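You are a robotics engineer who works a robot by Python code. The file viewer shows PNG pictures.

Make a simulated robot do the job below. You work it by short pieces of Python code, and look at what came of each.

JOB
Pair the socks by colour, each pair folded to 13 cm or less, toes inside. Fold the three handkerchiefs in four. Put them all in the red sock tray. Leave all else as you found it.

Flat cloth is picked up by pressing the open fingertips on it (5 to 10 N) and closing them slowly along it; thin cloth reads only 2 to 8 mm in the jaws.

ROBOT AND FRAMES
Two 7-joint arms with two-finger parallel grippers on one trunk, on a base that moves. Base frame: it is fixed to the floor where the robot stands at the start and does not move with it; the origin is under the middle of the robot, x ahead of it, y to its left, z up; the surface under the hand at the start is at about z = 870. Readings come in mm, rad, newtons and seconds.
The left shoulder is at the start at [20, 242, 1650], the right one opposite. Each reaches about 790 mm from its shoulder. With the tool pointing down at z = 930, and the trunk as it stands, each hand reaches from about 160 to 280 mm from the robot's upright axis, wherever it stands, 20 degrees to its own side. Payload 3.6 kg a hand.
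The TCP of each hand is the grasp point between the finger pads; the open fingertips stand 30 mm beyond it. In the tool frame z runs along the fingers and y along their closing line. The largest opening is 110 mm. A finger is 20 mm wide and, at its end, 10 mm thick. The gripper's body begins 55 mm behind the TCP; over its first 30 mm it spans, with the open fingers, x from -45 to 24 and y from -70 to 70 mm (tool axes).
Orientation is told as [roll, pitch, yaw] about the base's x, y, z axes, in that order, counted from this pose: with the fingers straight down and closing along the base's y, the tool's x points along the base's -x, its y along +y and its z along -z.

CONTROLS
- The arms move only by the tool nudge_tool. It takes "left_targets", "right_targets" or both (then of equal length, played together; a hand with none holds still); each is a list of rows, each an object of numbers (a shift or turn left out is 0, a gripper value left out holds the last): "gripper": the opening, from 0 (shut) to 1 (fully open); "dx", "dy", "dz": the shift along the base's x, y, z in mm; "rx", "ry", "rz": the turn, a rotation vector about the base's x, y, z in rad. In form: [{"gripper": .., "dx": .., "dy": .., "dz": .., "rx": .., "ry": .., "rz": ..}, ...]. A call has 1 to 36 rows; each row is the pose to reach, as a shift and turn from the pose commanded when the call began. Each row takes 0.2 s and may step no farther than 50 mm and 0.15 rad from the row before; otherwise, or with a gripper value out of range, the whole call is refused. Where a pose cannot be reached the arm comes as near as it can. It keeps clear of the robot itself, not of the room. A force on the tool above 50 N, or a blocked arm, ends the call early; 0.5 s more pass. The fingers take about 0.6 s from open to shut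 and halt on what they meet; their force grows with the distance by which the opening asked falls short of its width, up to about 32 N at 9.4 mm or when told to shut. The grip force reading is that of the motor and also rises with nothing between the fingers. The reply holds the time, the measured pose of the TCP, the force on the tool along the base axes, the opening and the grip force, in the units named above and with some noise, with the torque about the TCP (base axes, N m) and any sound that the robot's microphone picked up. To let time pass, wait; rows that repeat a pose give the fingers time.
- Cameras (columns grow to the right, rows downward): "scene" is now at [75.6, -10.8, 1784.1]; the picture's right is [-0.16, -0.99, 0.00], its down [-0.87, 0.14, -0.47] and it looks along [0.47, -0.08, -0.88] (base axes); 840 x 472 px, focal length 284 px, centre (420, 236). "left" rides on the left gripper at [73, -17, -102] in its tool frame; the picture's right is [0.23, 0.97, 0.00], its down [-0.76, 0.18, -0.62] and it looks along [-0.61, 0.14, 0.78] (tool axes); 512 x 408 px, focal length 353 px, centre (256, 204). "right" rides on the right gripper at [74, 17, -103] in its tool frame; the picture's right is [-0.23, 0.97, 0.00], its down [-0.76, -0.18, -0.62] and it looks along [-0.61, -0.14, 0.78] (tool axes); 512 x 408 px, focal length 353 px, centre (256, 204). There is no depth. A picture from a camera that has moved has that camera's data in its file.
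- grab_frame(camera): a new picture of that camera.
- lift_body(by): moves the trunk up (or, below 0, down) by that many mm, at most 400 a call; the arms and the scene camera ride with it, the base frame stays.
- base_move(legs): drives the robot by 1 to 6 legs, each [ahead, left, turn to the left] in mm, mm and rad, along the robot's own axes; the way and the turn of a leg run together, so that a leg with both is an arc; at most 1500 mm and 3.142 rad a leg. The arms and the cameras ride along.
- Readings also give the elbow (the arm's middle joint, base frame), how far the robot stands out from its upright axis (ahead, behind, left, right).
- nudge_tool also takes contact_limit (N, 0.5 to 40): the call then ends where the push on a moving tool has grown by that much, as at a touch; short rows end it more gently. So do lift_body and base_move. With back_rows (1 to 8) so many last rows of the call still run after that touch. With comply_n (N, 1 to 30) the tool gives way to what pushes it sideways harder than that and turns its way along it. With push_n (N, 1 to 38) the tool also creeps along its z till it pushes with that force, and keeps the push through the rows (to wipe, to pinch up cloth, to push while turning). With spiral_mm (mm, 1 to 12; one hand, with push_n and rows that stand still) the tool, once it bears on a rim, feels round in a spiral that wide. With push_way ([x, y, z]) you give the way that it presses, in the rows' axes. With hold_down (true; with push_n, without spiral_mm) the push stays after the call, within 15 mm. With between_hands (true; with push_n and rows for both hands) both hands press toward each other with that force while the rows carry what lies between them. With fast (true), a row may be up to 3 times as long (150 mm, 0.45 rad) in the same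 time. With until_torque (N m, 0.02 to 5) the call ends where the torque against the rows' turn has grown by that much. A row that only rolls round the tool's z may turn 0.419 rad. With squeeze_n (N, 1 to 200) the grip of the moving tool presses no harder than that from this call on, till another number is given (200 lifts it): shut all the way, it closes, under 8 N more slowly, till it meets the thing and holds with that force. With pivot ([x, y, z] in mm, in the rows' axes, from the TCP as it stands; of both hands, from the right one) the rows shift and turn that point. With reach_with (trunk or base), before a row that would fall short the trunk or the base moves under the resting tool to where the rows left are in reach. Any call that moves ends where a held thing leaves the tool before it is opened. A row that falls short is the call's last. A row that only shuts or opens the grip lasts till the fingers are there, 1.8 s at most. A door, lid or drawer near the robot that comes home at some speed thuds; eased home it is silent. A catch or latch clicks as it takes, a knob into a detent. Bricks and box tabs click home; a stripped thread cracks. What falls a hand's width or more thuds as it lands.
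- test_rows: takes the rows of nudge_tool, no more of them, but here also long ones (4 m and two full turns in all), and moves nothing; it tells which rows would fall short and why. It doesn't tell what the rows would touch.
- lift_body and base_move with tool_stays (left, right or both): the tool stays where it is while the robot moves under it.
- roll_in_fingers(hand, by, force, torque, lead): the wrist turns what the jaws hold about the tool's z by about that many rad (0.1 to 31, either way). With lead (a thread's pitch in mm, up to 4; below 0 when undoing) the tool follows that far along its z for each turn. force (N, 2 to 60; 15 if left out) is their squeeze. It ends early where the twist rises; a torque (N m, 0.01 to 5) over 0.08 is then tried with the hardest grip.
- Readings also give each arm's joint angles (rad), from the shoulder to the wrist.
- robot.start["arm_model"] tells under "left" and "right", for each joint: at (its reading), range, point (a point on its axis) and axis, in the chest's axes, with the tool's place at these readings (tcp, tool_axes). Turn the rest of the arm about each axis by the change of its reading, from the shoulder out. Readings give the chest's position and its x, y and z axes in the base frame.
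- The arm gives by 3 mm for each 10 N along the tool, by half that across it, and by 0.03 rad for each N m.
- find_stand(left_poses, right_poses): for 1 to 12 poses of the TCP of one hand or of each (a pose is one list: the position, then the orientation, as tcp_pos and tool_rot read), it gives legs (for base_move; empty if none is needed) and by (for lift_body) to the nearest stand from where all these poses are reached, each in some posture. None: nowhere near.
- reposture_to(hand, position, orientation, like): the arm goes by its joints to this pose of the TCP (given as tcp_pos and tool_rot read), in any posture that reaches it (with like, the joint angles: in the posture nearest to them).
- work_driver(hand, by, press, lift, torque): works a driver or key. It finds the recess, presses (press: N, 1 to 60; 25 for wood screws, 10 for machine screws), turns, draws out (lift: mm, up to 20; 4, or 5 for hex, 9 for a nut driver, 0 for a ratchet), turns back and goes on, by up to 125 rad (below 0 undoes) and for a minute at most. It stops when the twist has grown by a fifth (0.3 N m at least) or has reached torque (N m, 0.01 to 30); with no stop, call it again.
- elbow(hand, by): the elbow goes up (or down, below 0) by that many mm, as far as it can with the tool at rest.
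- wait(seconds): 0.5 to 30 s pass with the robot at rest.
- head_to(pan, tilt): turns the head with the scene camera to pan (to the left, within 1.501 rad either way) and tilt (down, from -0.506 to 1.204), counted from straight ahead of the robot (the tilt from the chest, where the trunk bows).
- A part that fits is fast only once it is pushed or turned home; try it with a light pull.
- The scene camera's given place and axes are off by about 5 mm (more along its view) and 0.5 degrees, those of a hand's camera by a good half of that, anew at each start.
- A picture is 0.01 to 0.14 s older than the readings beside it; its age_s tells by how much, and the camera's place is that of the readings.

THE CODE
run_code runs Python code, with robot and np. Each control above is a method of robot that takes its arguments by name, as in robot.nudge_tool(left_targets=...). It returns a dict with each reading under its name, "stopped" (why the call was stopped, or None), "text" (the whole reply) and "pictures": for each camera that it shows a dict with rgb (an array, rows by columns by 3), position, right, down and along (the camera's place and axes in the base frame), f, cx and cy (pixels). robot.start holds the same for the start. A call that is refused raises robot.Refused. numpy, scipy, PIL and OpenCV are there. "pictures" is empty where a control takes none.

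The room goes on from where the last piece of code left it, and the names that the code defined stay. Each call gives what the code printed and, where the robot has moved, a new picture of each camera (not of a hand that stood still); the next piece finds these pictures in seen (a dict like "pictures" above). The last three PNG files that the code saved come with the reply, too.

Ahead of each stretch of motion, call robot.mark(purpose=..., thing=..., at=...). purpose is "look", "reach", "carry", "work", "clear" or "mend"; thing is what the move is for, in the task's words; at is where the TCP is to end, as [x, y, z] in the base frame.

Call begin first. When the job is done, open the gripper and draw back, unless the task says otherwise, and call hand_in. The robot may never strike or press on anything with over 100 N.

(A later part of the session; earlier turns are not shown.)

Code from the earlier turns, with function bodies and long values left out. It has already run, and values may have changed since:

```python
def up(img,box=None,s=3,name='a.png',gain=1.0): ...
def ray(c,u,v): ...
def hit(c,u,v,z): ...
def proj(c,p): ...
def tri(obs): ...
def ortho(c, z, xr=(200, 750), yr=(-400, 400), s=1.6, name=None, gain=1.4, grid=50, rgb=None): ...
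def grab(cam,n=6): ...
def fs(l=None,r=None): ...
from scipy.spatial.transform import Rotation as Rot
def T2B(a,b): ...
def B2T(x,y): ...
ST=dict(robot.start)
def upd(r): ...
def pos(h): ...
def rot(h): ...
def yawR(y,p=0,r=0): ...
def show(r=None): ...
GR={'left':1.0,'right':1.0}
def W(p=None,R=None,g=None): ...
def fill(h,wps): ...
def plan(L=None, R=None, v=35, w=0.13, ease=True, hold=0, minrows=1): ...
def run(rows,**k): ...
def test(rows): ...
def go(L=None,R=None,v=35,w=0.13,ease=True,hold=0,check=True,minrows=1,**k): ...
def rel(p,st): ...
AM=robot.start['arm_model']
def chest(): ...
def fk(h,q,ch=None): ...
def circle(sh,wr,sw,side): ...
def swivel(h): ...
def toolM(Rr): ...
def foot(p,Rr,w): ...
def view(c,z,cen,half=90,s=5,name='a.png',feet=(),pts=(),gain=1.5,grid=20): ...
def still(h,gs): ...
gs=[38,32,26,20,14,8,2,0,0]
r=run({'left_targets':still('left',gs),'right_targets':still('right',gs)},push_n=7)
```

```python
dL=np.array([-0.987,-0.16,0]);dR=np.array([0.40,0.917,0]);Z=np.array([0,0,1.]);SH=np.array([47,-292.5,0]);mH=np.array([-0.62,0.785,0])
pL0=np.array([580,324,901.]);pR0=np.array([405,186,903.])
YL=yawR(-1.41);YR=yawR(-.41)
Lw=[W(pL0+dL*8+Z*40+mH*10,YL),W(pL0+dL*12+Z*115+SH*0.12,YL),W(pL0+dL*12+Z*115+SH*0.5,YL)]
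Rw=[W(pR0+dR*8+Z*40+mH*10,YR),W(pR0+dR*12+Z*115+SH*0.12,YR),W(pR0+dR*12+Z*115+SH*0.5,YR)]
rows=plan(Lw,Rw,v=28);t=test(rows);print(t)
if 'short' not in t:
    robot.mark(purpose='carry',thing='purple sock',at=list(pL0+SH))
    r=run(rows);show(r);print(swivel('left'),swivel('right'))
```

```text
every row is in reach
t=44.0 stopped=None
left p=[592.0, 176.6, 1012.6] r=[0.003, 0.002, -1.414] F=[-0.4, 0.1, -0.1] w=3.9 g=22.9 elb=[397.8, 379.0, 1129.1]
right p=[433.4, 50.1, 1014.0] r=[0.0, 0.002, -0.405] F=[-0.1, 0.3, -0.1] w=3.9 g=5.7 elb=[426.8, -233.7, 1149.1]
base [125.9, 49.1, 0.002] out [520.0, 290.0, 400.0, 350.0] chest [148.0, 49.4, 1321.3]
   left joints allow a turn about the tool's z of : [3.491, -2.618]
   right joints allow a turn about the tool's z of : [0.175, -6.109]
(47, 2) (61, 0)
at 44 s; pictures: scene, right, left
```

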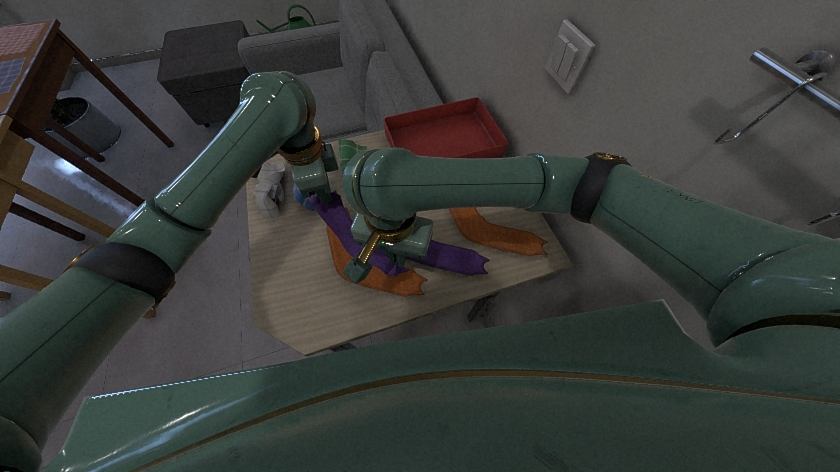

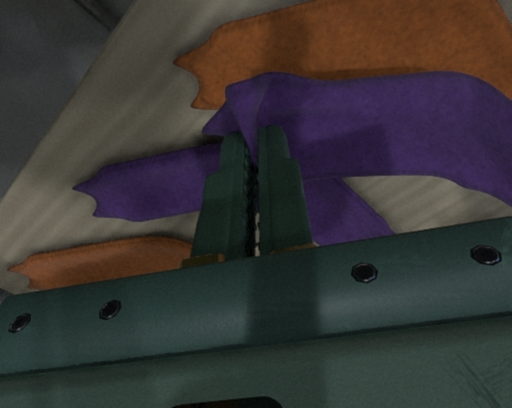

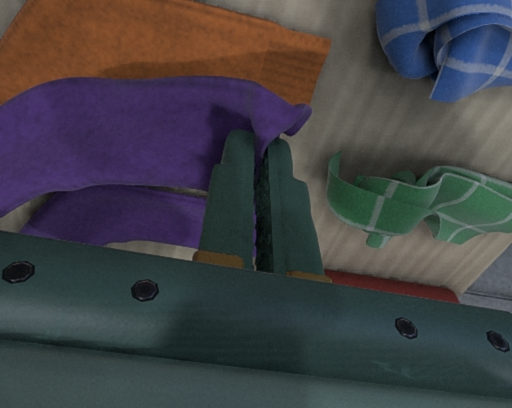

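```python
def ikstep(h,q,p,Rr,ch=None,it=30):
    q=np.array(q,float);A=toolM(Rr);rg=np.array(AM[h]['range'])
    for _ in range(it):
        t,TA,pts,axs=fk(h,q,ch)
        e=np.r_[(p-t)/1000,Rot.from_matrix(A@TA.T).as_rotvec()*0.3]
        if np.linalg.norm(e)<2e-5:break
        J=np.vstack([np.cross(axs,t-pts).T/1000,axs.T*0.3])
        dq=J.T@np.linalg.solve(J@J.T+1e-4*np.eye(6),e)
        q=np.clip(q+dq*min(1,0.15/np.abs(dq).max()),rg[:,0],rg[:,1])
    return q,np.linalg.norm(e)*1000
def simrows(h,rows,q=None,verbose=True,p0=None,r0=None):
    q=ST[h+'_joint angles'] if q is None else q;out=[]
    p0=pos(h) if p0 is None else p0;r0=rot(h) if r0 is None else r0
    for w in rows[h+'_targets']:
        p=p0+[w['dx'],w['dy'],w['dz']];Rr=Rot.from_rotvec([w['rx'],w['ry'],w['rz']])*r0
        q,e=ikstep(h,q,p,Rr);el=fk(h,q)[2][3];out.append((el,e))
    bs=[B2T(*o[0][:2])[1] for o in out]
    if verbose: print(h,'pred elbow end',out[-1][0].round(),'min b',round(min(bs)),'max err',round(max(o[1] for o in out),1),'q',np.round(q,2))
    return q,min(bs)
# check on the last move, run backwards
back=plan(None,[W(pR0+dR*12+Z*115+SH*0.12,YR),W(pR0+dR*8+Z*40+mH*10,YR),W(pR0,YR)],v=28);simrows('right',back)
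back=plan([W(pL0+dL*12+Z*115+SH*0.12,YL),W(pL0+dL*8+Z*40+mH*10,YL),W(pL0,YL)],None,v=28);simrows('left',back)
print(ST['right_joint angles'])
fL=pL0+SH+dL*18+Z*5;fR=pR0+SH+dR*18+Z*5
fw=plan([W(fL+mH*60+Z*80,YL),W(fL,YL)],[W(fR+mH*60+Z*80,YR),W(fR,YR)]);simrows('right',fw);print(test(fw))
Lc=grab('left',2);Rc=grab('right',2);Sc=grab('scene',3)
up(Sc['rgb'],(240,120,580,360),4,'a.png',1.5)
```

```text
right pred elbow end [ 369. -101. 1098.] min b -284 max err 0.0 q [ 0.78 -0.2  -1.48  1.38  1.37 -2.    2.58]
left pred elbow end [ 313.  434. 1083.] min b 325 max err 0.0 q [ 0.52  0.52 -0.56  1.53  1.37 -2.07 -0.26]
[1.021, 0.229, -1.389, 1.986, 1.869, -2.29, 2.876]
right pred elbow end [ 329. -349. 1102.] min b -395 max err 0.0 q [ 0.64  0.61 -1.17  1.97  1.43 -2.    2.25]
every row is in reach
at 44 s; pictures: scene, a.png
```

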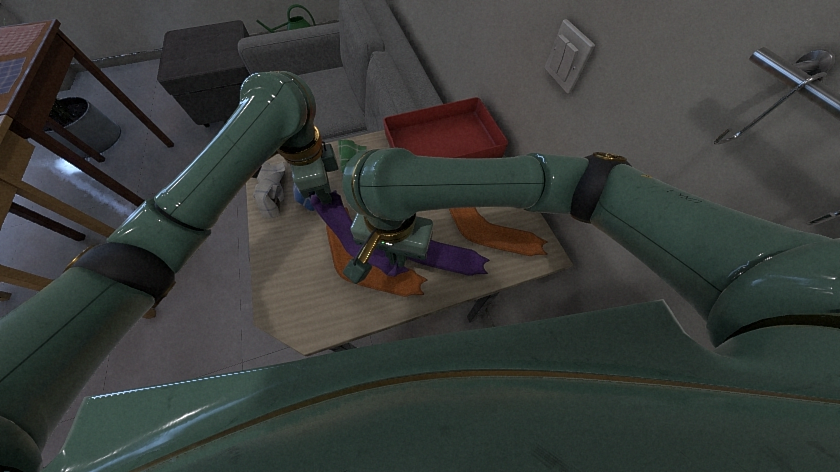

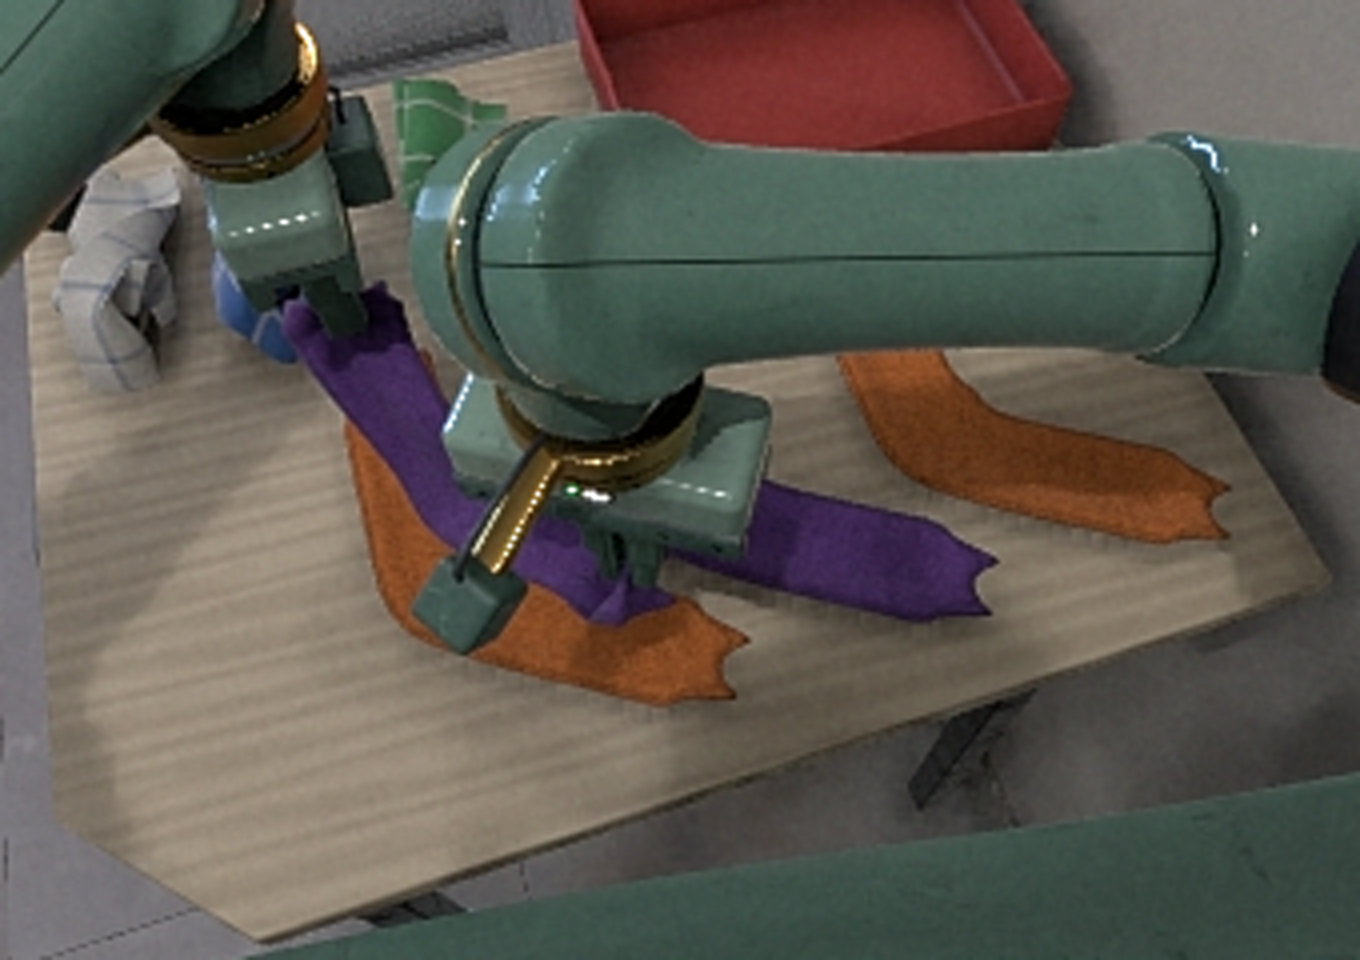

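```python
print(tri([(Lc,62,82),(Rc,468,72)]), tri([(Lc,62,82),(Sc,349,252)]),tri([(Rc,468,72),(Sc,349,252)]))
r=upd(robot.elbow(hand='right',by=-68));show(r);print(swivel('right'))
fw=plan([W(fL+mH*50+Z*75,YL),W(fL,YL)],[W(fR+mH*50+Z*75,YR),W(fR,YR)]);simrows('right',fw);print(test(fw))
```

```text
(array([489.93161255, 147.49870015, 926.13157435]), [np.float64(1.8), np.float64(1.8)]) (array([493.52765258, 144.82354969, 928.61930152]), [np.float64(2.9), np.float64(2.9)]) (array([500.28936013, 149.29704953, 912.6343942 ]), [np.float64(4.7), np.float64(4.7)])
t=45.0 stopped=None
left p=[591.5, 176.4, 1013.0] r=[0.003, 0.002, -1.414] F=[0.0, 0.0, -0.1] w=3.9 g=22.4 elb=[399.0, 380.0, 1129.0]
right p=[433.3, 50.1, 1013.8] r=[-0.002, 0.003, -0.405] F=[-0.2, 0.2, -0.1] w=3.9 g=5.6 elb=[403.1, -222.8, 1114.1]
base [125.9, 49.1, 0.002] out [520.0, 290.0, 400.0, 340.0] chest [148.1, 49.3, 1320.8]
   right hand out of reach, approached as far as the arm can : row 1
(50, 2)
right pred elbow end [ 282. -315. 1055.] min b -362 max err 0.0 q [ 0.39  0.47 -0.85  1.97  1.4  -2.27  2.19]
every row is in reach
at 45 s; pictures: scene
```

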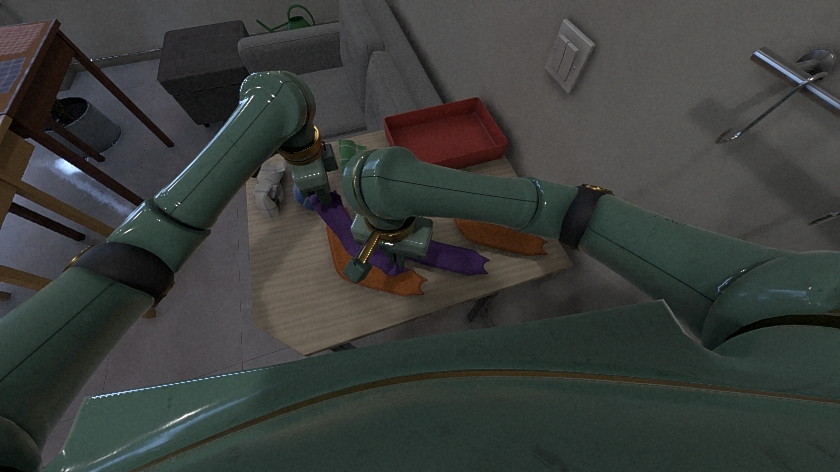

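```python
def legto(x,y,hd):
    x0,y0,h0=ST['robot x, y, heading'];tn=hd-h0;a=-(h0+tn/2)
    D=np.array([x-x0,y-y0]);c=np.array([[np.cos(a),-np.sin(a)],[np.sin(a),np.cos(a)]])@D/np.sinc(tn/2/np.pi)
    return [float(c[0]),float(c[1]),float(tn)]
def chest_at(x,y,hd,z=None,off=21):
    z=ST['chest position'][2] if z is None else z
    return np.array([x+off*np.cos(hd),y+off*np.sin(hd),z]),Rot.from_euler('z',hd).as_matrix()@Rot.from_euler('y',0.035).as_matrix()
print(ST['chest axes'])
def simbase(x,y,hd,z=None):
    x0,y0,h0=ST['robot x, y, heading'];z0=ST['chest position'][2];z=z0 if z is None else z;res={}
    for h in GR:
        q=ST[h+'_joint angles'];bs=[]
        for f in np.linspace(0,1,12):
            ch=chest_at(x0+(x-x0)*f,y0+(y-y0)*f,h0+(hd-h0)*f,z0+(z-z0)*f);q,e=ikstep(h,q,pos(h),rot(h),ch);el=fk(h,q,ch)[2][3];bs.append(B2T(*el[:2])[1])
        print(h,el.round(),round(min(bs)),round(e,1),q.round(2));res[h]=q
    return res
simbase(135,115,-0.52)
leg=legto(135,115,-0.52);print(leg)
robot.mark(purpose='carry',thing='purple sock',at=list(fL))
r=upd(robot.base_move(legs=[leg],tool_stays='both'));show(r);print(swivel('left'),swivel('right'),ST['right_joint angles'])
```

```text
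[[0.9985, 0.0034, -0.0547], [-0.0034, 1.0, -0.0001], [0.0547, 0.0003, 0.9985]]
left [ 513.  451. 1156.] 314 0.0 [ 0.56  0.92 -0.7   2.11  1.85 -2.24  0.77]
right [ 271. -168. 1105.] -282 0.0 [ 0.8  -0.12 -1.25  1.73  1.87 -2.66  2.52]
[-8.173917973040435, 66.7883499992018, -0.522]
t=50.2 stopped=None
left p=[593.2, 175.4, 1013.0] r=[0.004, 0.0, -1.419] F=[0.2, 0.1, -0.2] w=3.9 g=22.6 elb=[517.0, 451.3, 1154.8]
right p=[433.8, 50.0, 1013.7] r=[-0.001, 0.003, -0.415] F=[-0.1, 0.3, 0.0] w=3.9 g=5.6 elb=[271.0, -167.9, 1105.2]
base [141.2, 116.1, -0.526] out [420.0, 320.0, 560.0, 300.0] chest [155.4, 107.4, 1321.2]
(64, 2) (41, 0) [0.819, -0.112, -1.25, 1.74, 1.878, -2.656, 2.531]
at 50 s; pictures: scene
```

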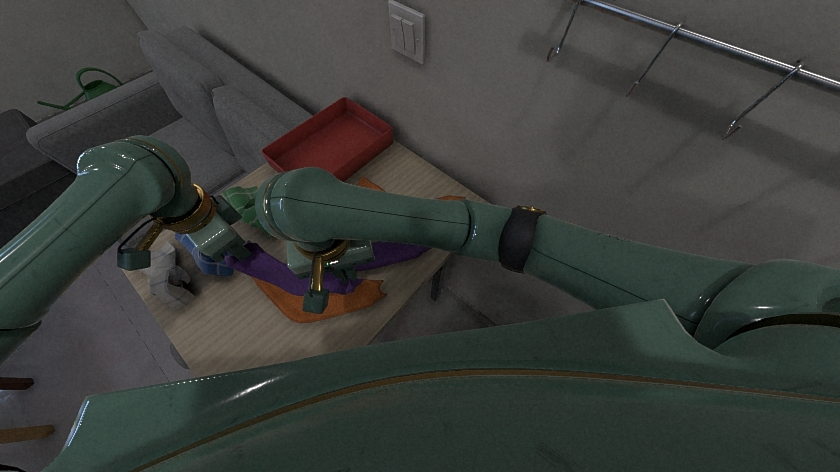

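```python
Lc=grab('left',2);Rc=grab('right',2)
ortho(Rc,872,xr=(380,720),yr=(-320,150),s=2.2,name='c.png');
fL=pL0+SH+dL*16+Z*7;fR=pR0+SH+dR*16+Z*7
fw=plan([W(fL-dL*3+mH*55+Z*75,YL),W(fL-dL*2+mH*42+Z*52,YL),W(fL+mH*16+Z*26,YL),W(fL,YL)],[W(fR-dR*3+mH*55+Z*75,YR),W(fR-dR*2+mH*42+Z*52,YR),W(fR+mH*16+Z*26,YR),W(fR,YR)],v=[28,16,14,12]);_,mb=simrows('right',fw);t=test(fw);print(t)
if 'short' not in t and mb>-340:
    r=run(fw);show(r)
    view(grab('left',2),874,pos('left')+dL*40,110,4,'a.png');view(grab('right',2),874,pos('right')+dR*40,110,4,'b.png')
```

```text
right pred elbow end [ 191. -192. 1052.] min b -249 max err 0.0 q [ 0.54  0.07 -0.89  1.58  1.28 -2.31  1.66]
every row is in reach
t=53.1 stopped=None
left p=[610.9, 28.8, 908.3] r=[0.002, 0.003, -1.411] F=[-0.1, 0.1, 0.1] w=3.9 g=22.8 elb=[504.1, 297.0, 1088.9]
right p=[458.5, -91.4, 910.0] r=[-0.005, -0.002, -0.407] F=[-0.1, 0.2, -0.1] w=3.9 g=5.8 elb=[208.1, -234.9, 1080.0]
base [141.2, 116.1, -0.526] out [510.0, 320.0, 420.0, 340.0] chest [155.2, 107.4, 1321.5]
   left joints allow a turn about the tool's z of : [3.491, -2.793]
   right joints allow a turn about the tool's z of : [1.396, -4.712]
at 53 s; pictures: scene, right, left, c.png, a.png, b.png
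```

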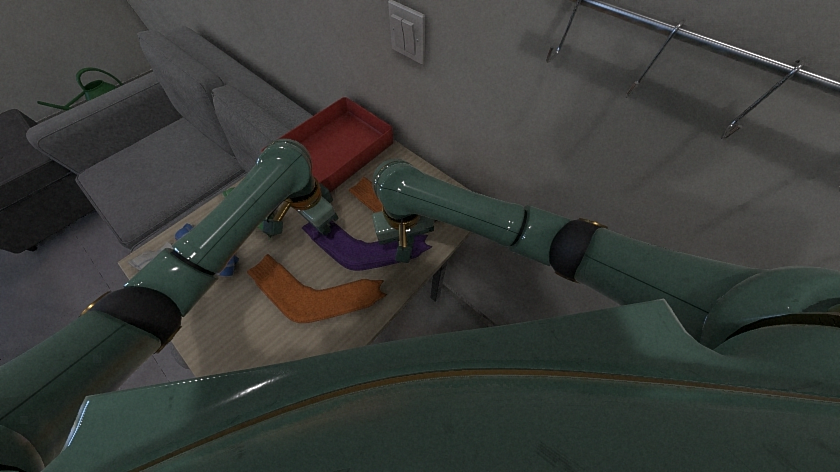

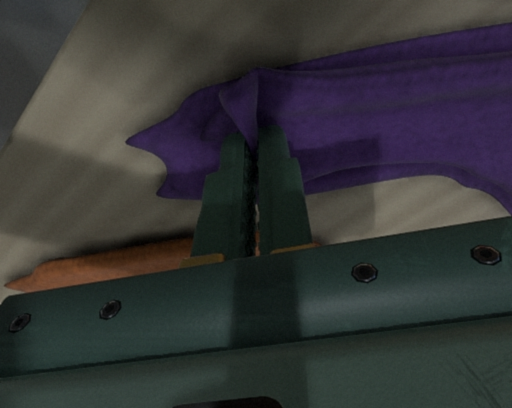

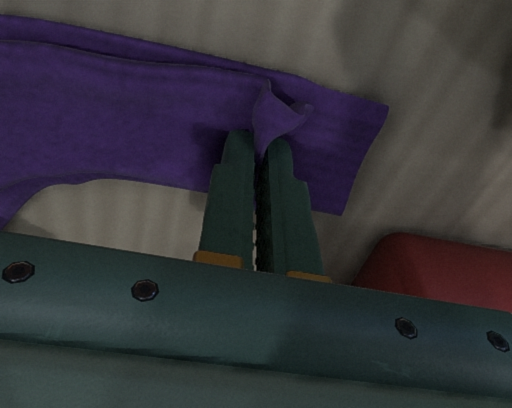

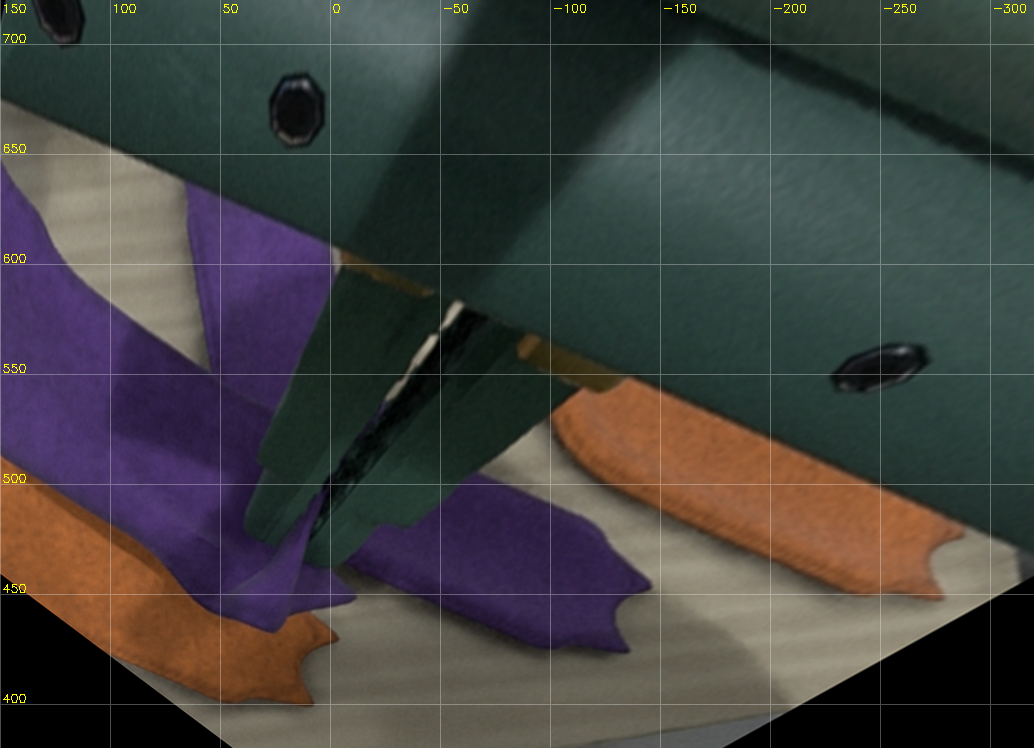

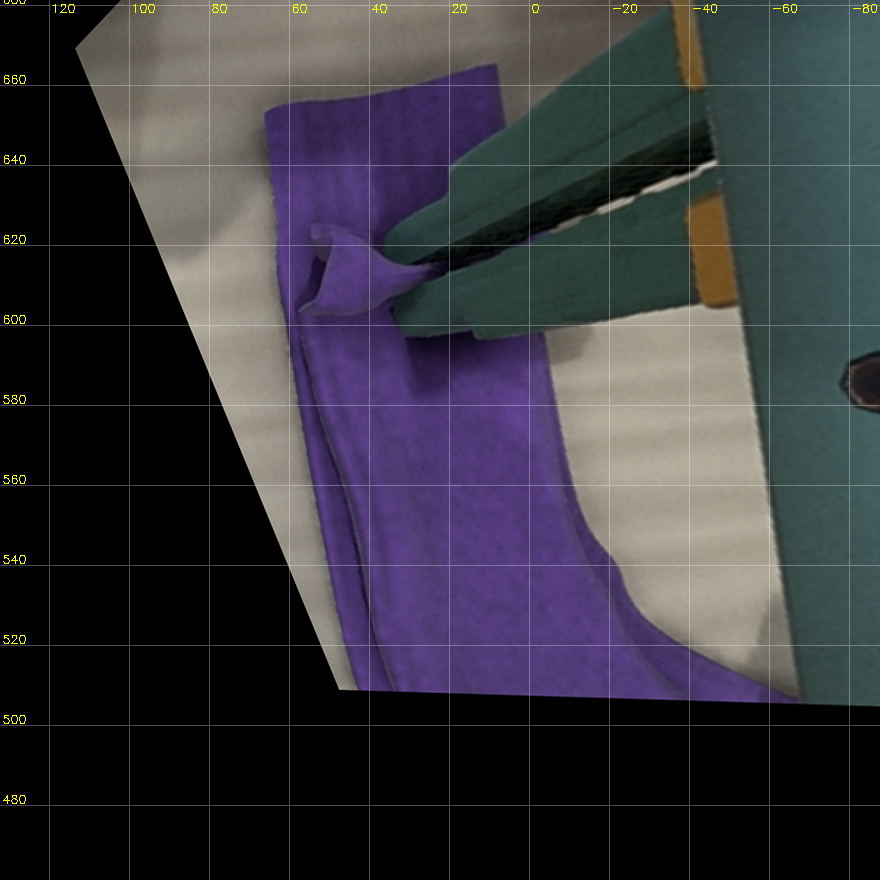

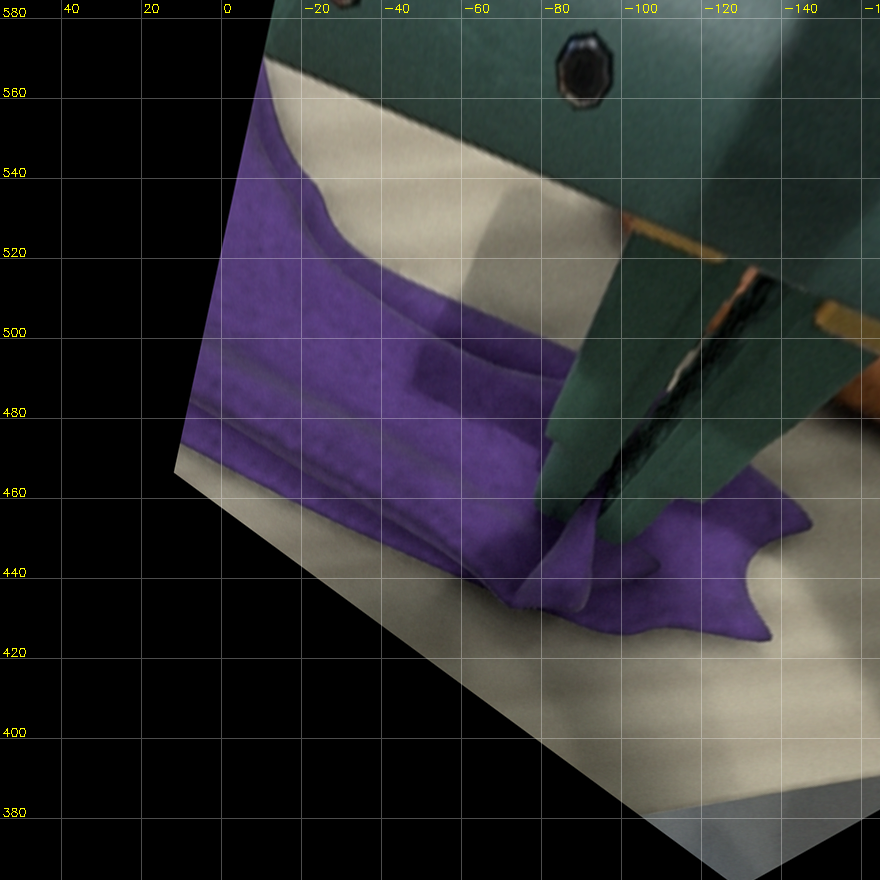

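```python
pl=pos('left');pr=pos('right')
robot.mark(purpose='clear',thing='purple sock',at=list(pl-dL*22+Z*25))
r=go([W(pl-dL*3-Z*3,YL,12),W(pl-dL*22-Z*3.5,YL,52),W(pl-dL*24+Z*25,YL,56)],[W(pr-dR*3-Z*3,YR,12),W(pr-dR*22-Z*3.5,YR,52),W(pr-dR*24+Z*25,YR,56)],v=[3,5,15],ease=False);show(r)
view(grab('left',2),874,pos('left')+dL*40,110,4,'a.png');view(grab('right',2),874,pos('right')+dR*40,110,4,'b.png')
Sc=grab('scene',4);ortho(Sc,874,xr=(350,750),yr=(-300,250),s=2.2,name='c.png');
```

```text
t=55.1 stopped=None
left p=[635.5, 33.3, 932.9] r=[-0.004, -0.005, -1.408] F=[0.2, 0.0, -0.3] w=56.1 g=0.0 elb=[518.2, 297.9, 1103.1]
right p=[449.0, -113.9, 935.1] r=[0.009, 0.003, -0.415] F=[0.3, 0.3, -0.1] w=55.9 g=0.1 elb=[198.9, -257.0, 1086.0]
base [141.2, 116.1, -0.526] out [530.0, 320.0, 420.0, 360.0] chest [155.4, 107.4, 1321.6]
   left joints allow a turn about the tool's z of : [3.491, -2.443]
   right joints allow a turn about the tool's z of : [1.222, -4.712]
at 55 s; pictures: scene, right, left, a.png, b.png, c.png
```

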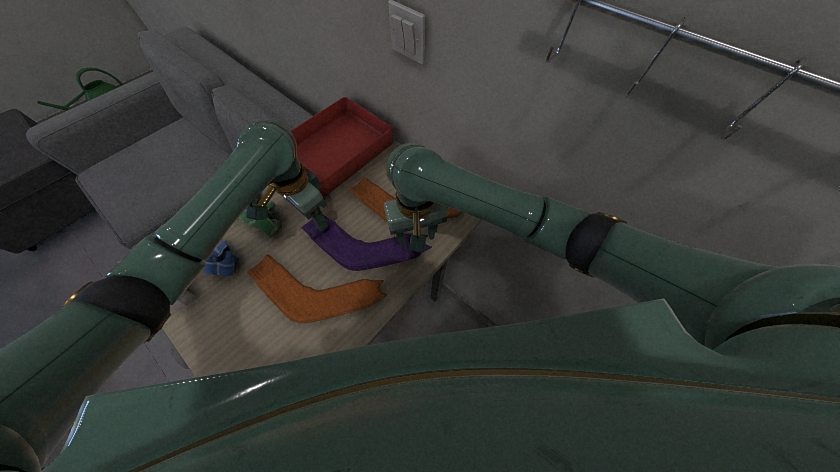

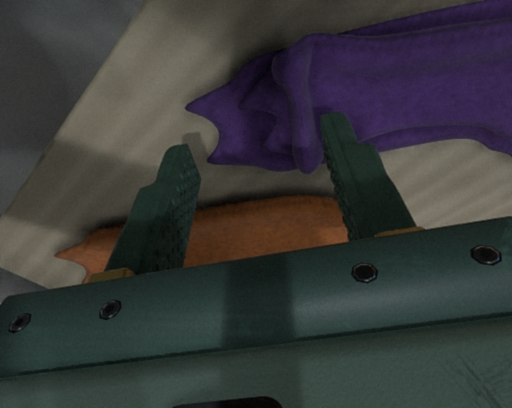

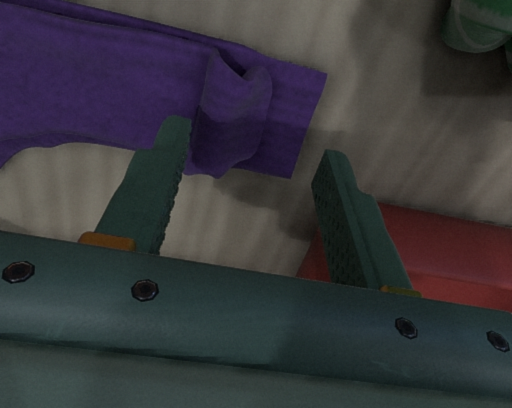

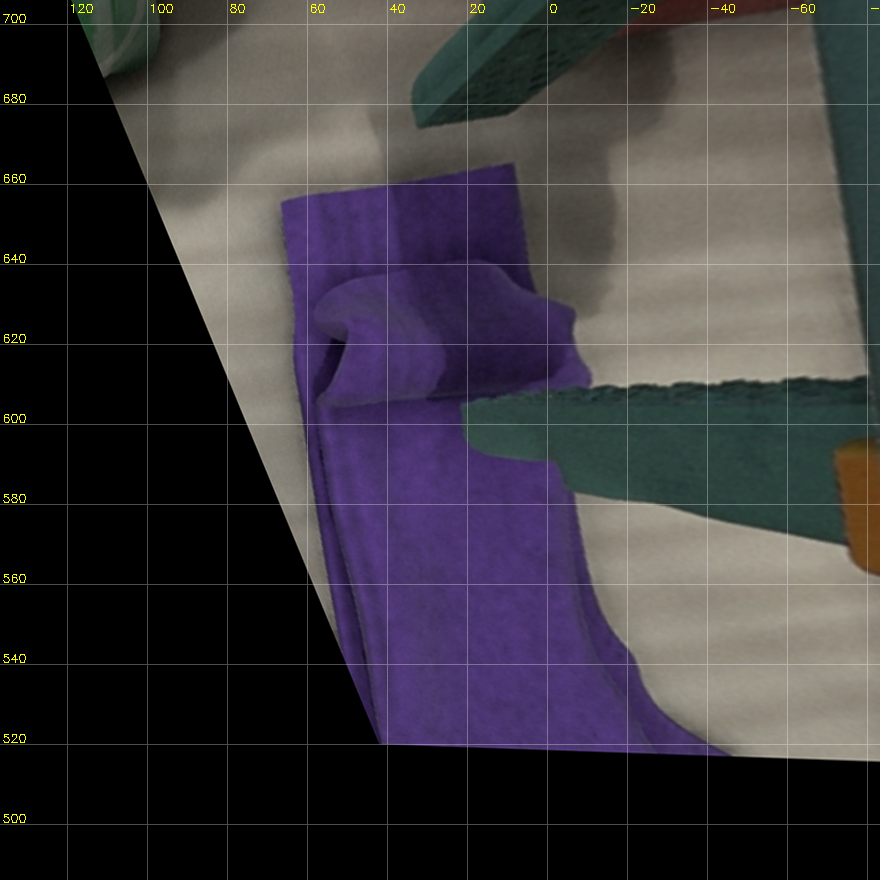

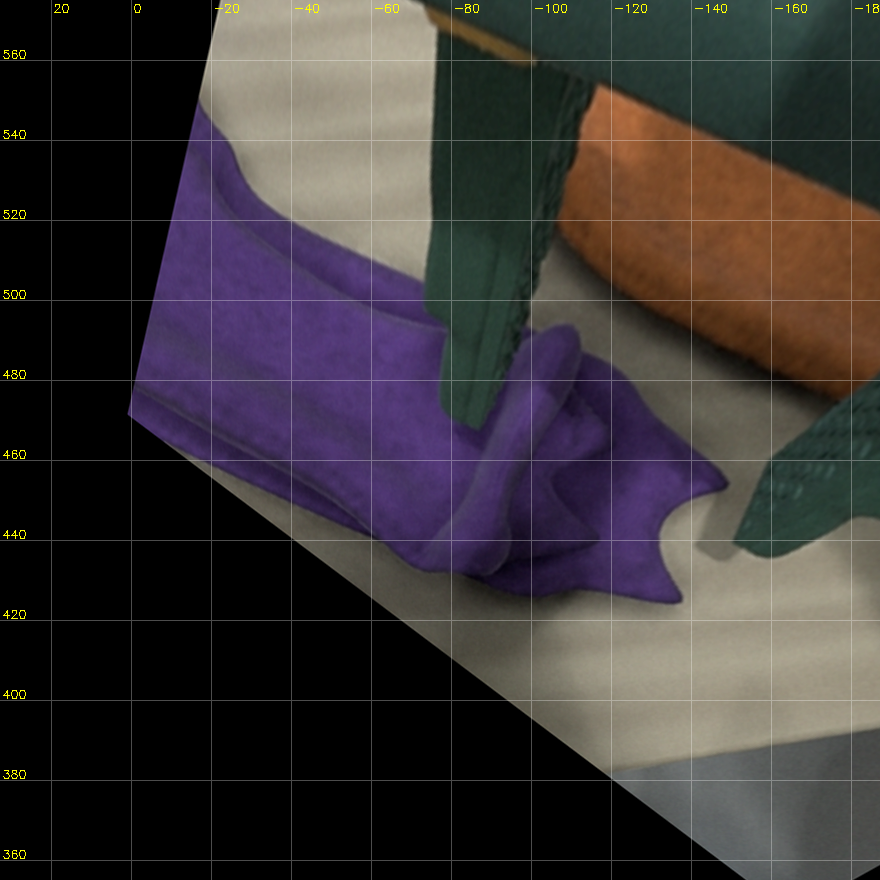

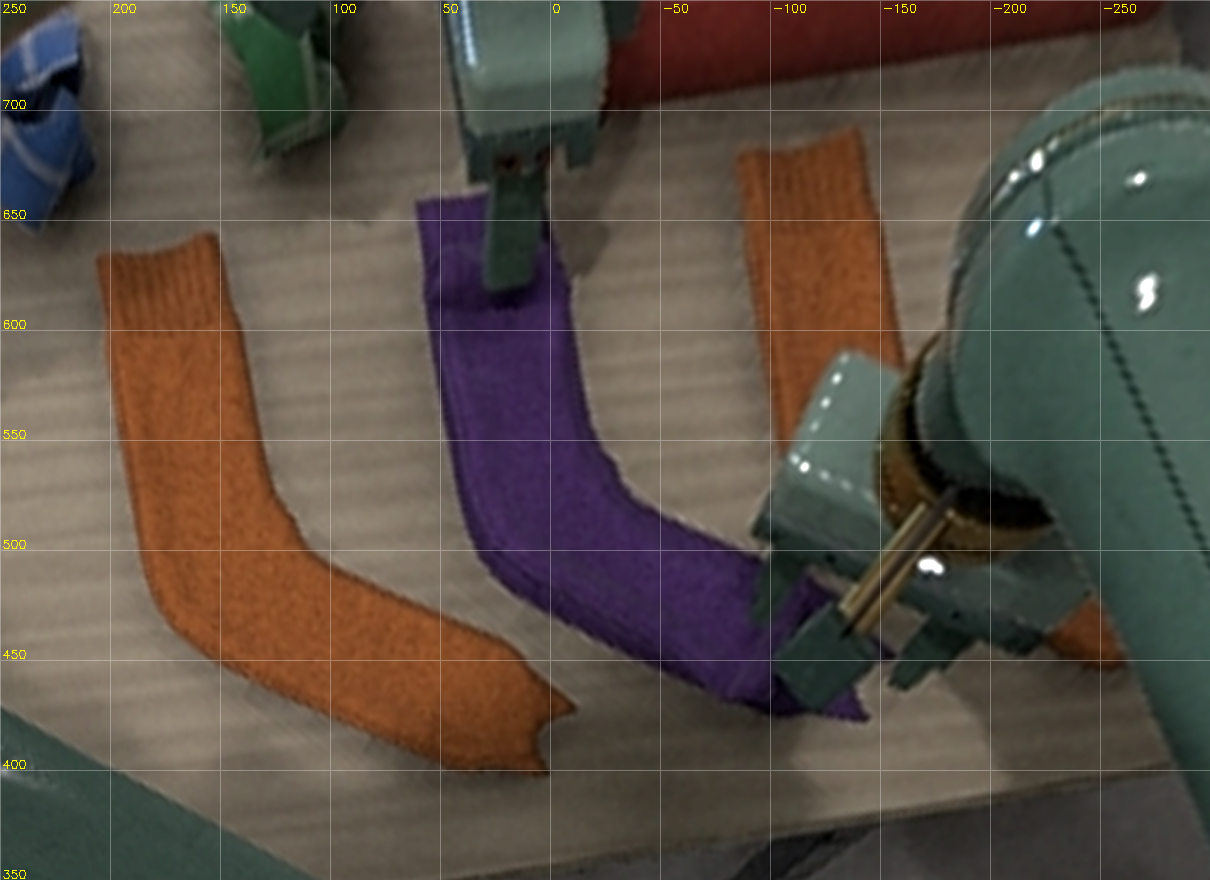

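```python
def unit(a): return np.array([np.cos(a),np.sin(a),0.])
def lean(yaw,dirn,phi):
    ax=np.cross(Z,dirn);return Rot.from_rotvec(ax/np.linalg.norm(ax)*phi)*yawR(yaw)
def tcp_of(tip,Rr): return np.array(tip,float)-toolM(Rr)[:,2]*30
def WT(tip,Rr,g=None): return W(tcp_of(tip,Rr),Rr,g)
def tip(h): return pos(h)+toolM(rot(h))[:,2]*30
def chk(rows,lim=-335):
    t=test(rows)
    if 'short' in t: print(t);return False
    if 'right_targets' in rows:
        _,mb=simrows('right',rows)
        if mb<lim: print('elbow near wall');return False
    return True
def press(hs,n=7,rows=3):
    for i in range(4):
        r=run({h+'_targets':[dict(gripper=GR[h])]*rows for h in hs},push_n=n)
        f=[-(np.array(ST[h+'_force'])@toolM(rot(h))[:,2]) for h in hs]
        if min(f)>n*0.6:break
    print('press',[(ST[h+'_tcp_pos'],ST[h+'_force']) for h in hs],ST['t'])
def shut(sh,n=7,N=6):
    # sh: hand -> shift of the hand while the fingers close
    rows={}
    for h,s in sh.items():
        g0=GR[h];s=np.array(s,float)
        rows[h+'_targets']=[dict(dx=float(s[0]*f),dy=float(s[1]*f),dz=float(s[2]*f),gripper=float(g0*(1-f))) for f in np.linspace(0,1,N+1)[1:]]
        rows[h+'_targets'].append(dict(rows[h+'_targets'][-1]))
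    r=run(rows,push_n=n);print('shut',[(ST[h+'_tcp_pos'],ST[h+'_force'],ST[h+'_gripper_width'],ST[h+'_grasp_force']) for h in sh],ST['t']);return r
N0=np.array([442,-130,0.])
pt=N0+dR*32+Z*908
pl=pos('left')
rows=plan([W(pl+[0,50,30],YL),W([630,215,975],YL)],[W(pt+Z*14,YR,48),W(pt,YR,48)],v=[30,30])
if chk(rows):
    robot.mark(purpose='reach',thing='toes of the purple socks',at=list(pt))
    run(rows);press(['right'],rows=4);show()
    up(grab('right',2)['rgb'],None,2,'a.png',1.6)
```

```text
right pred elbow end [ 202. -239. 1078.] min b -281 max err 0.0 q [ 0.68  0.19 -1.09  1.59  1.38 -2.14  1.71]
press [([455.1, -100.2, 903.6], [-0.9, 0.1, 8.7])] 58.0
t=58.0 stopped=None
left p=[628.9, 214.8, 974.7] r=[0.003, 0.002, -1.41] F=[0.3, 0.0, 0.1] w=56.1 g=0.1 elb=[496.9, 472.0, 1149.0]
right p=[455.1, -100.2, 903.6] r=[0.004, -0.002, -0.405] F=[-0.9, 0.1, 8.7] w=48.1 g=0.2 elb=[199.9, -239.1, 1077.1]
base [141.2, 116.1, -0.526] out [440.0, 320.0, 570.0, 350.0] chest [155.0, 107.7, 1321.4]
at 58 s; pictures: scene, right, left, a.png
```

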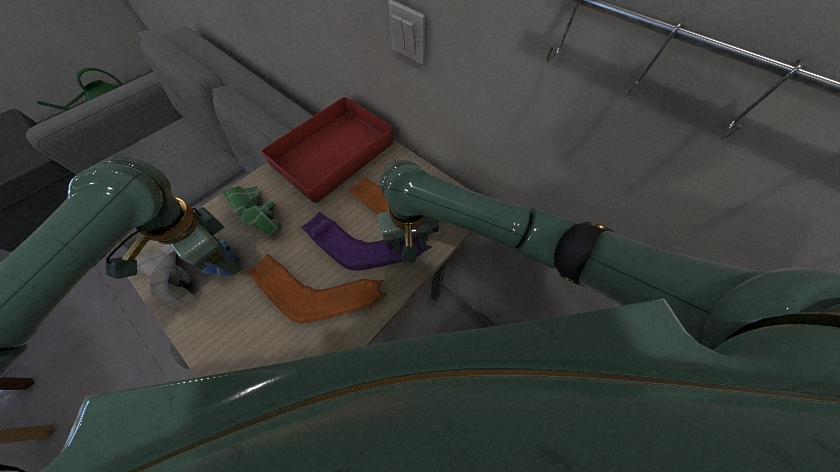

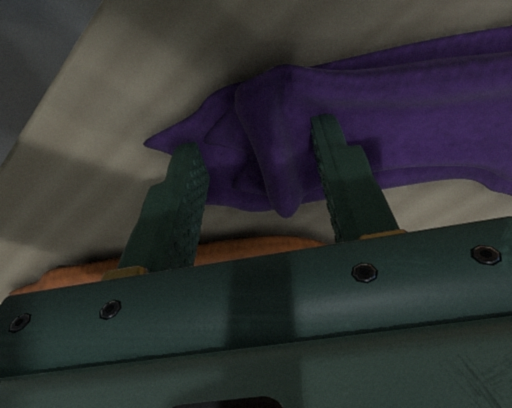

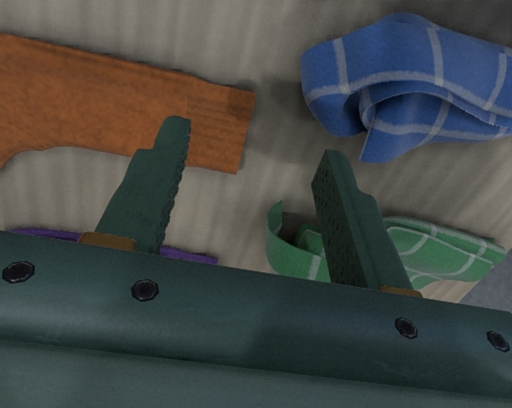

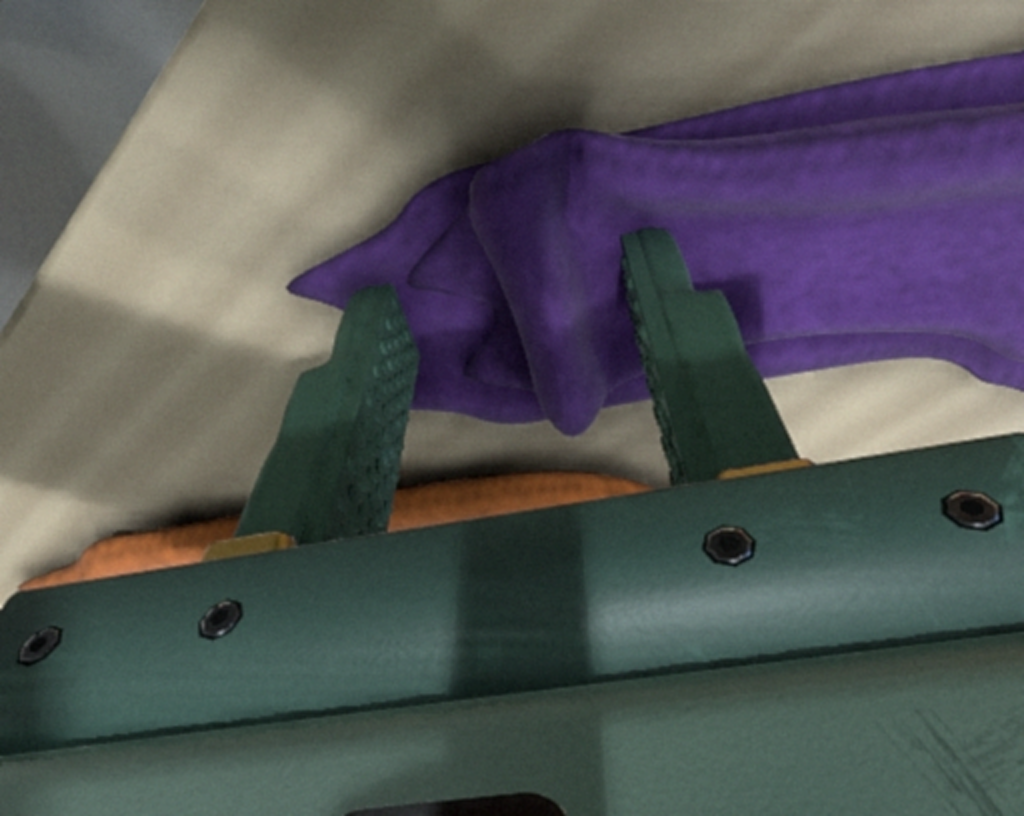

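```python
r=shut({'right':dR*17});show()
up(grab('right',2)['rgb'],None,2,'a.png',1.6)
```

```text
shut [([461.2, -85.8, 903.8], [-1.2, -1.7, 7.5], 5.1, 22.2)] 59.6
t=59.6 stopped=None
left p=[628.9, 214.6, 974.7] r=[0.003, 0.002, -1.41] F=[0.1, 0.0, 0.3] w=56.1 g=0.0 elb=[496.9, 472.0, 1149.0]
right p=[461.2, -85.8, 903.8] r=[-0.004, -0.005, -0.405] F=[-1.2, -1.7, 7.5] w=5.1 g=22.2 elb=[210.1, -228.0, 1076.9]
base [141.2, 116.1, -0.526] out [440.0, 320.0, 570.0, 330.0] chest [155.1, 107.5, 1321.3]
at 60 s; pictures: scene, right, a.png
```

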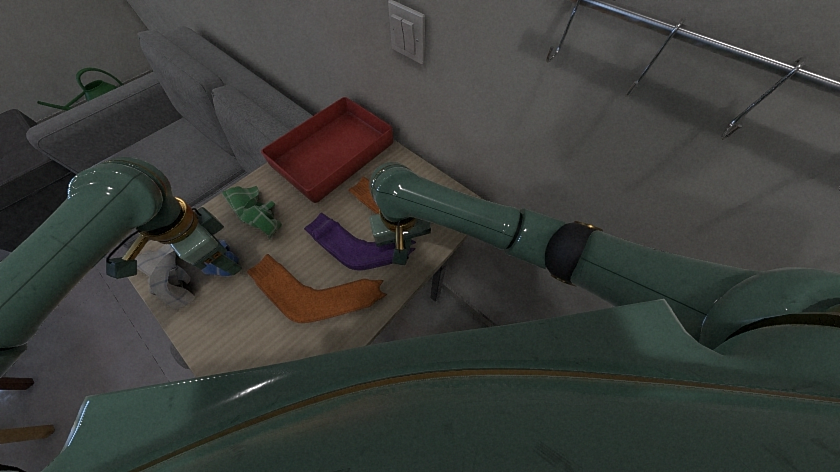

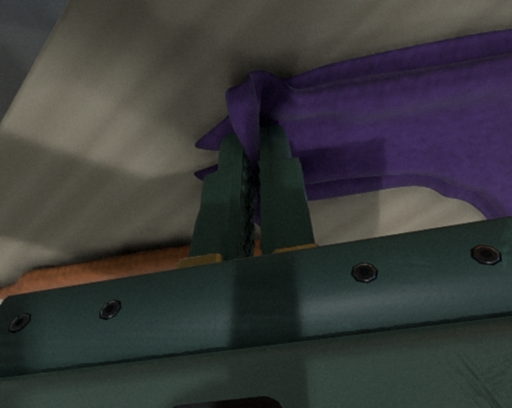

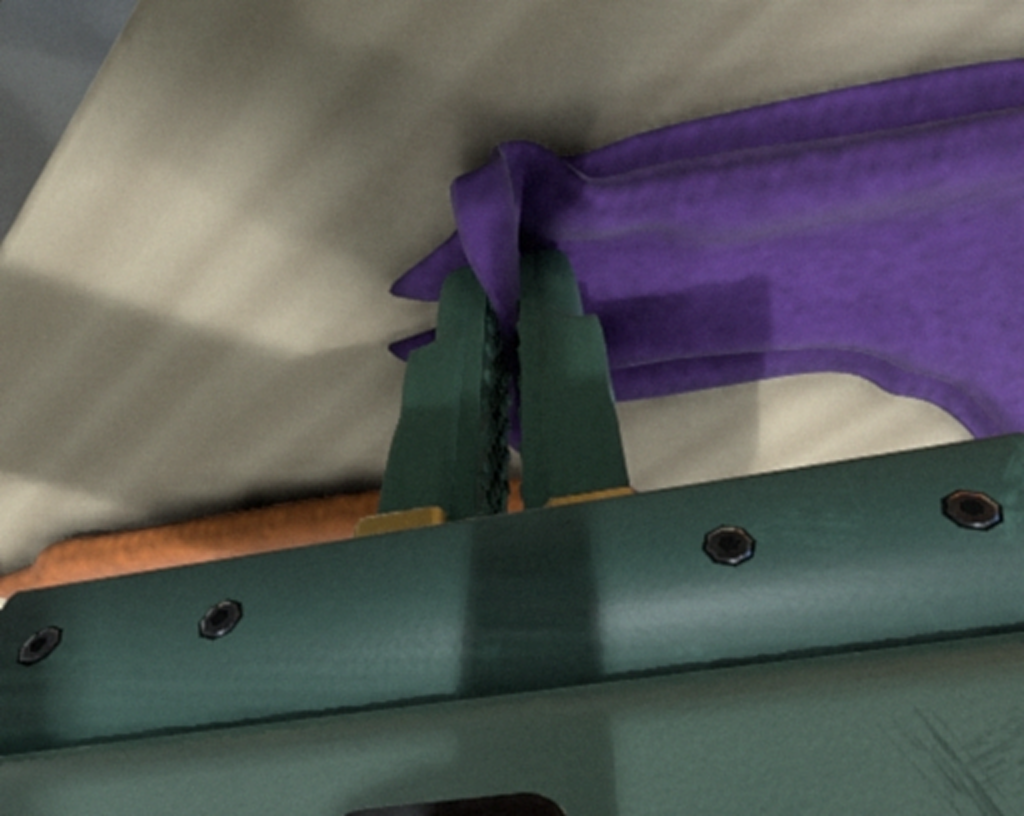

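```python
ZT=872.
F1=np.array([484,-34,ZT]);F2=np.array([536.6,17.3,ZT]);c=(F2-F1)/np.linalg.norm(F2-F1);ya=np.arctan2(c[1],c[0])-np.pi/2
t0=tip('right')
def ln(y,ph): return lean(y,unit(y+np.pi/2),ph)
wp=[WT(t0+dR*10+Z*26,ln(-.43,.06)),WT(F1-dR*14+Z*47,ln(-.53,.2)),WT(F1+c*12+Z*50,ln(-.68,.36)),WT(F1+c*34+Z*39,ln(ya,.5)),WT(F1+c*47+Z*21,ln(ya,.6))]
rows=plan(None,wp,v=18,w=.1)
if chk(rows):
    robot.mark(purpose='work',thing='toes of the purple socks',at=list(wp[-1][0]))
    r=run(rows);show()
    up(grab('right',2)['rgb'],None,2,'a.png',1.6);up(grab('scene',3)['rgb'],(240,140,520,340),4,'b.png',1.5)
```

```text
right hand would fall short: row 9, 10, 11 (row 9: joint 2 at its end (1 is at the shoulder); short by 12.0 mm and 0.07 rad; no clear posture reaches the last pose from here; it does with the base 71.0 mm ahead and 71.0 to the left; it does with the tool turned by [0.367, -0.384, 0.0] rad about the base axes; with reach_with the robot looks for a place from which the rows are in reach)
at 60 s; pictures: scene
```

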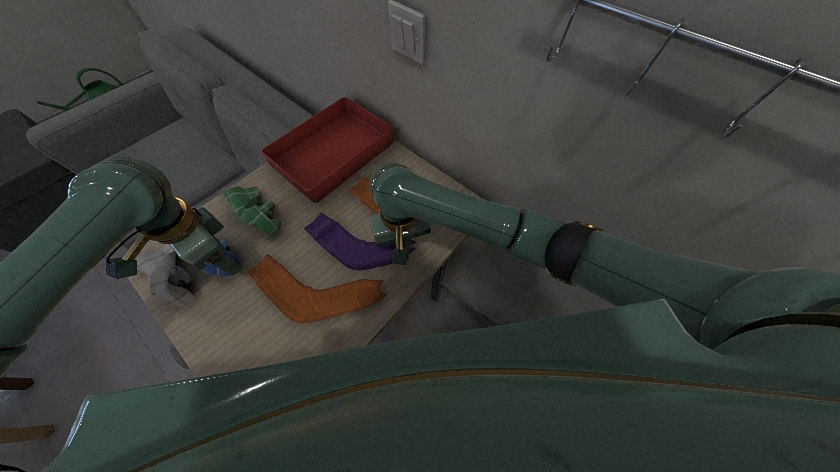

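```python
for ph in (.36,.3,.24,.15):
    wp=[WT(t0+dR*10+Z*26,ln(-.43,.1*ph)),WT(F1-dR*14+Z*47,ln(-.53,.35*ph)),WT(F1+c*12+Z*50,ln(-.68,.6*ph)),WT(F1+c*34+Z*39,ln(ya,.85*ph)),WT(F1+c*48+Z*19,ln(ya,ph))]
    rows=plan(None,wp,v=18,w=.1)
    if chk(rows):
        print(ph)
        robot.mark(purpose='work',thing='toes of the purple socks',at=list(wp[-1][0]))
        r=run(rows);show()
        up(grab('right',2)['rgb'],None,2,'a.png',1.6);up(grab('scene',3)['rgb'],(240,140,520,340),4,'b.png',1.5)
        break
```

```text
right hand would fall short: row 10 (row 10: joint 2 at its end (1 is at the shoulder); short by 9.0 mm and 0.017 rad; the last pose is in reach with the trunk moved by -100.0 mm; with reach_with the robot looks for a place from which the rows are in reach)
right pred elbow end [ 314.  -94. 1152.] min b -257 max err 7.1 q [ 0.93 -0.4  -1.25  0.74  1.42 -2.2   2.13]
0.3
t=62.8 stopped=None
left p=[629.2, 214.6, 974.6] r=[0.003, 0.002, -1.41] F=[0.0, -0.2, 0.4] w=56.1 g=0.1 elb=[496.9, 472.0, 1149.0]
right p=[524.6, 6.9, 917.4] r=[-0.302, 0.002, -0.802] F=[0.1, 0.2, 0.3] w=5.1 g=22.8 elb=[324.0, -98.9, 1167.9]
base [141.2, 116.1, -0.526] out [460.0, 320.0, 570.0, 310.0] chest [155.4, 107.6, 1321.3]
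at 63 s; pictures: scene, right, a.png, b.png
```

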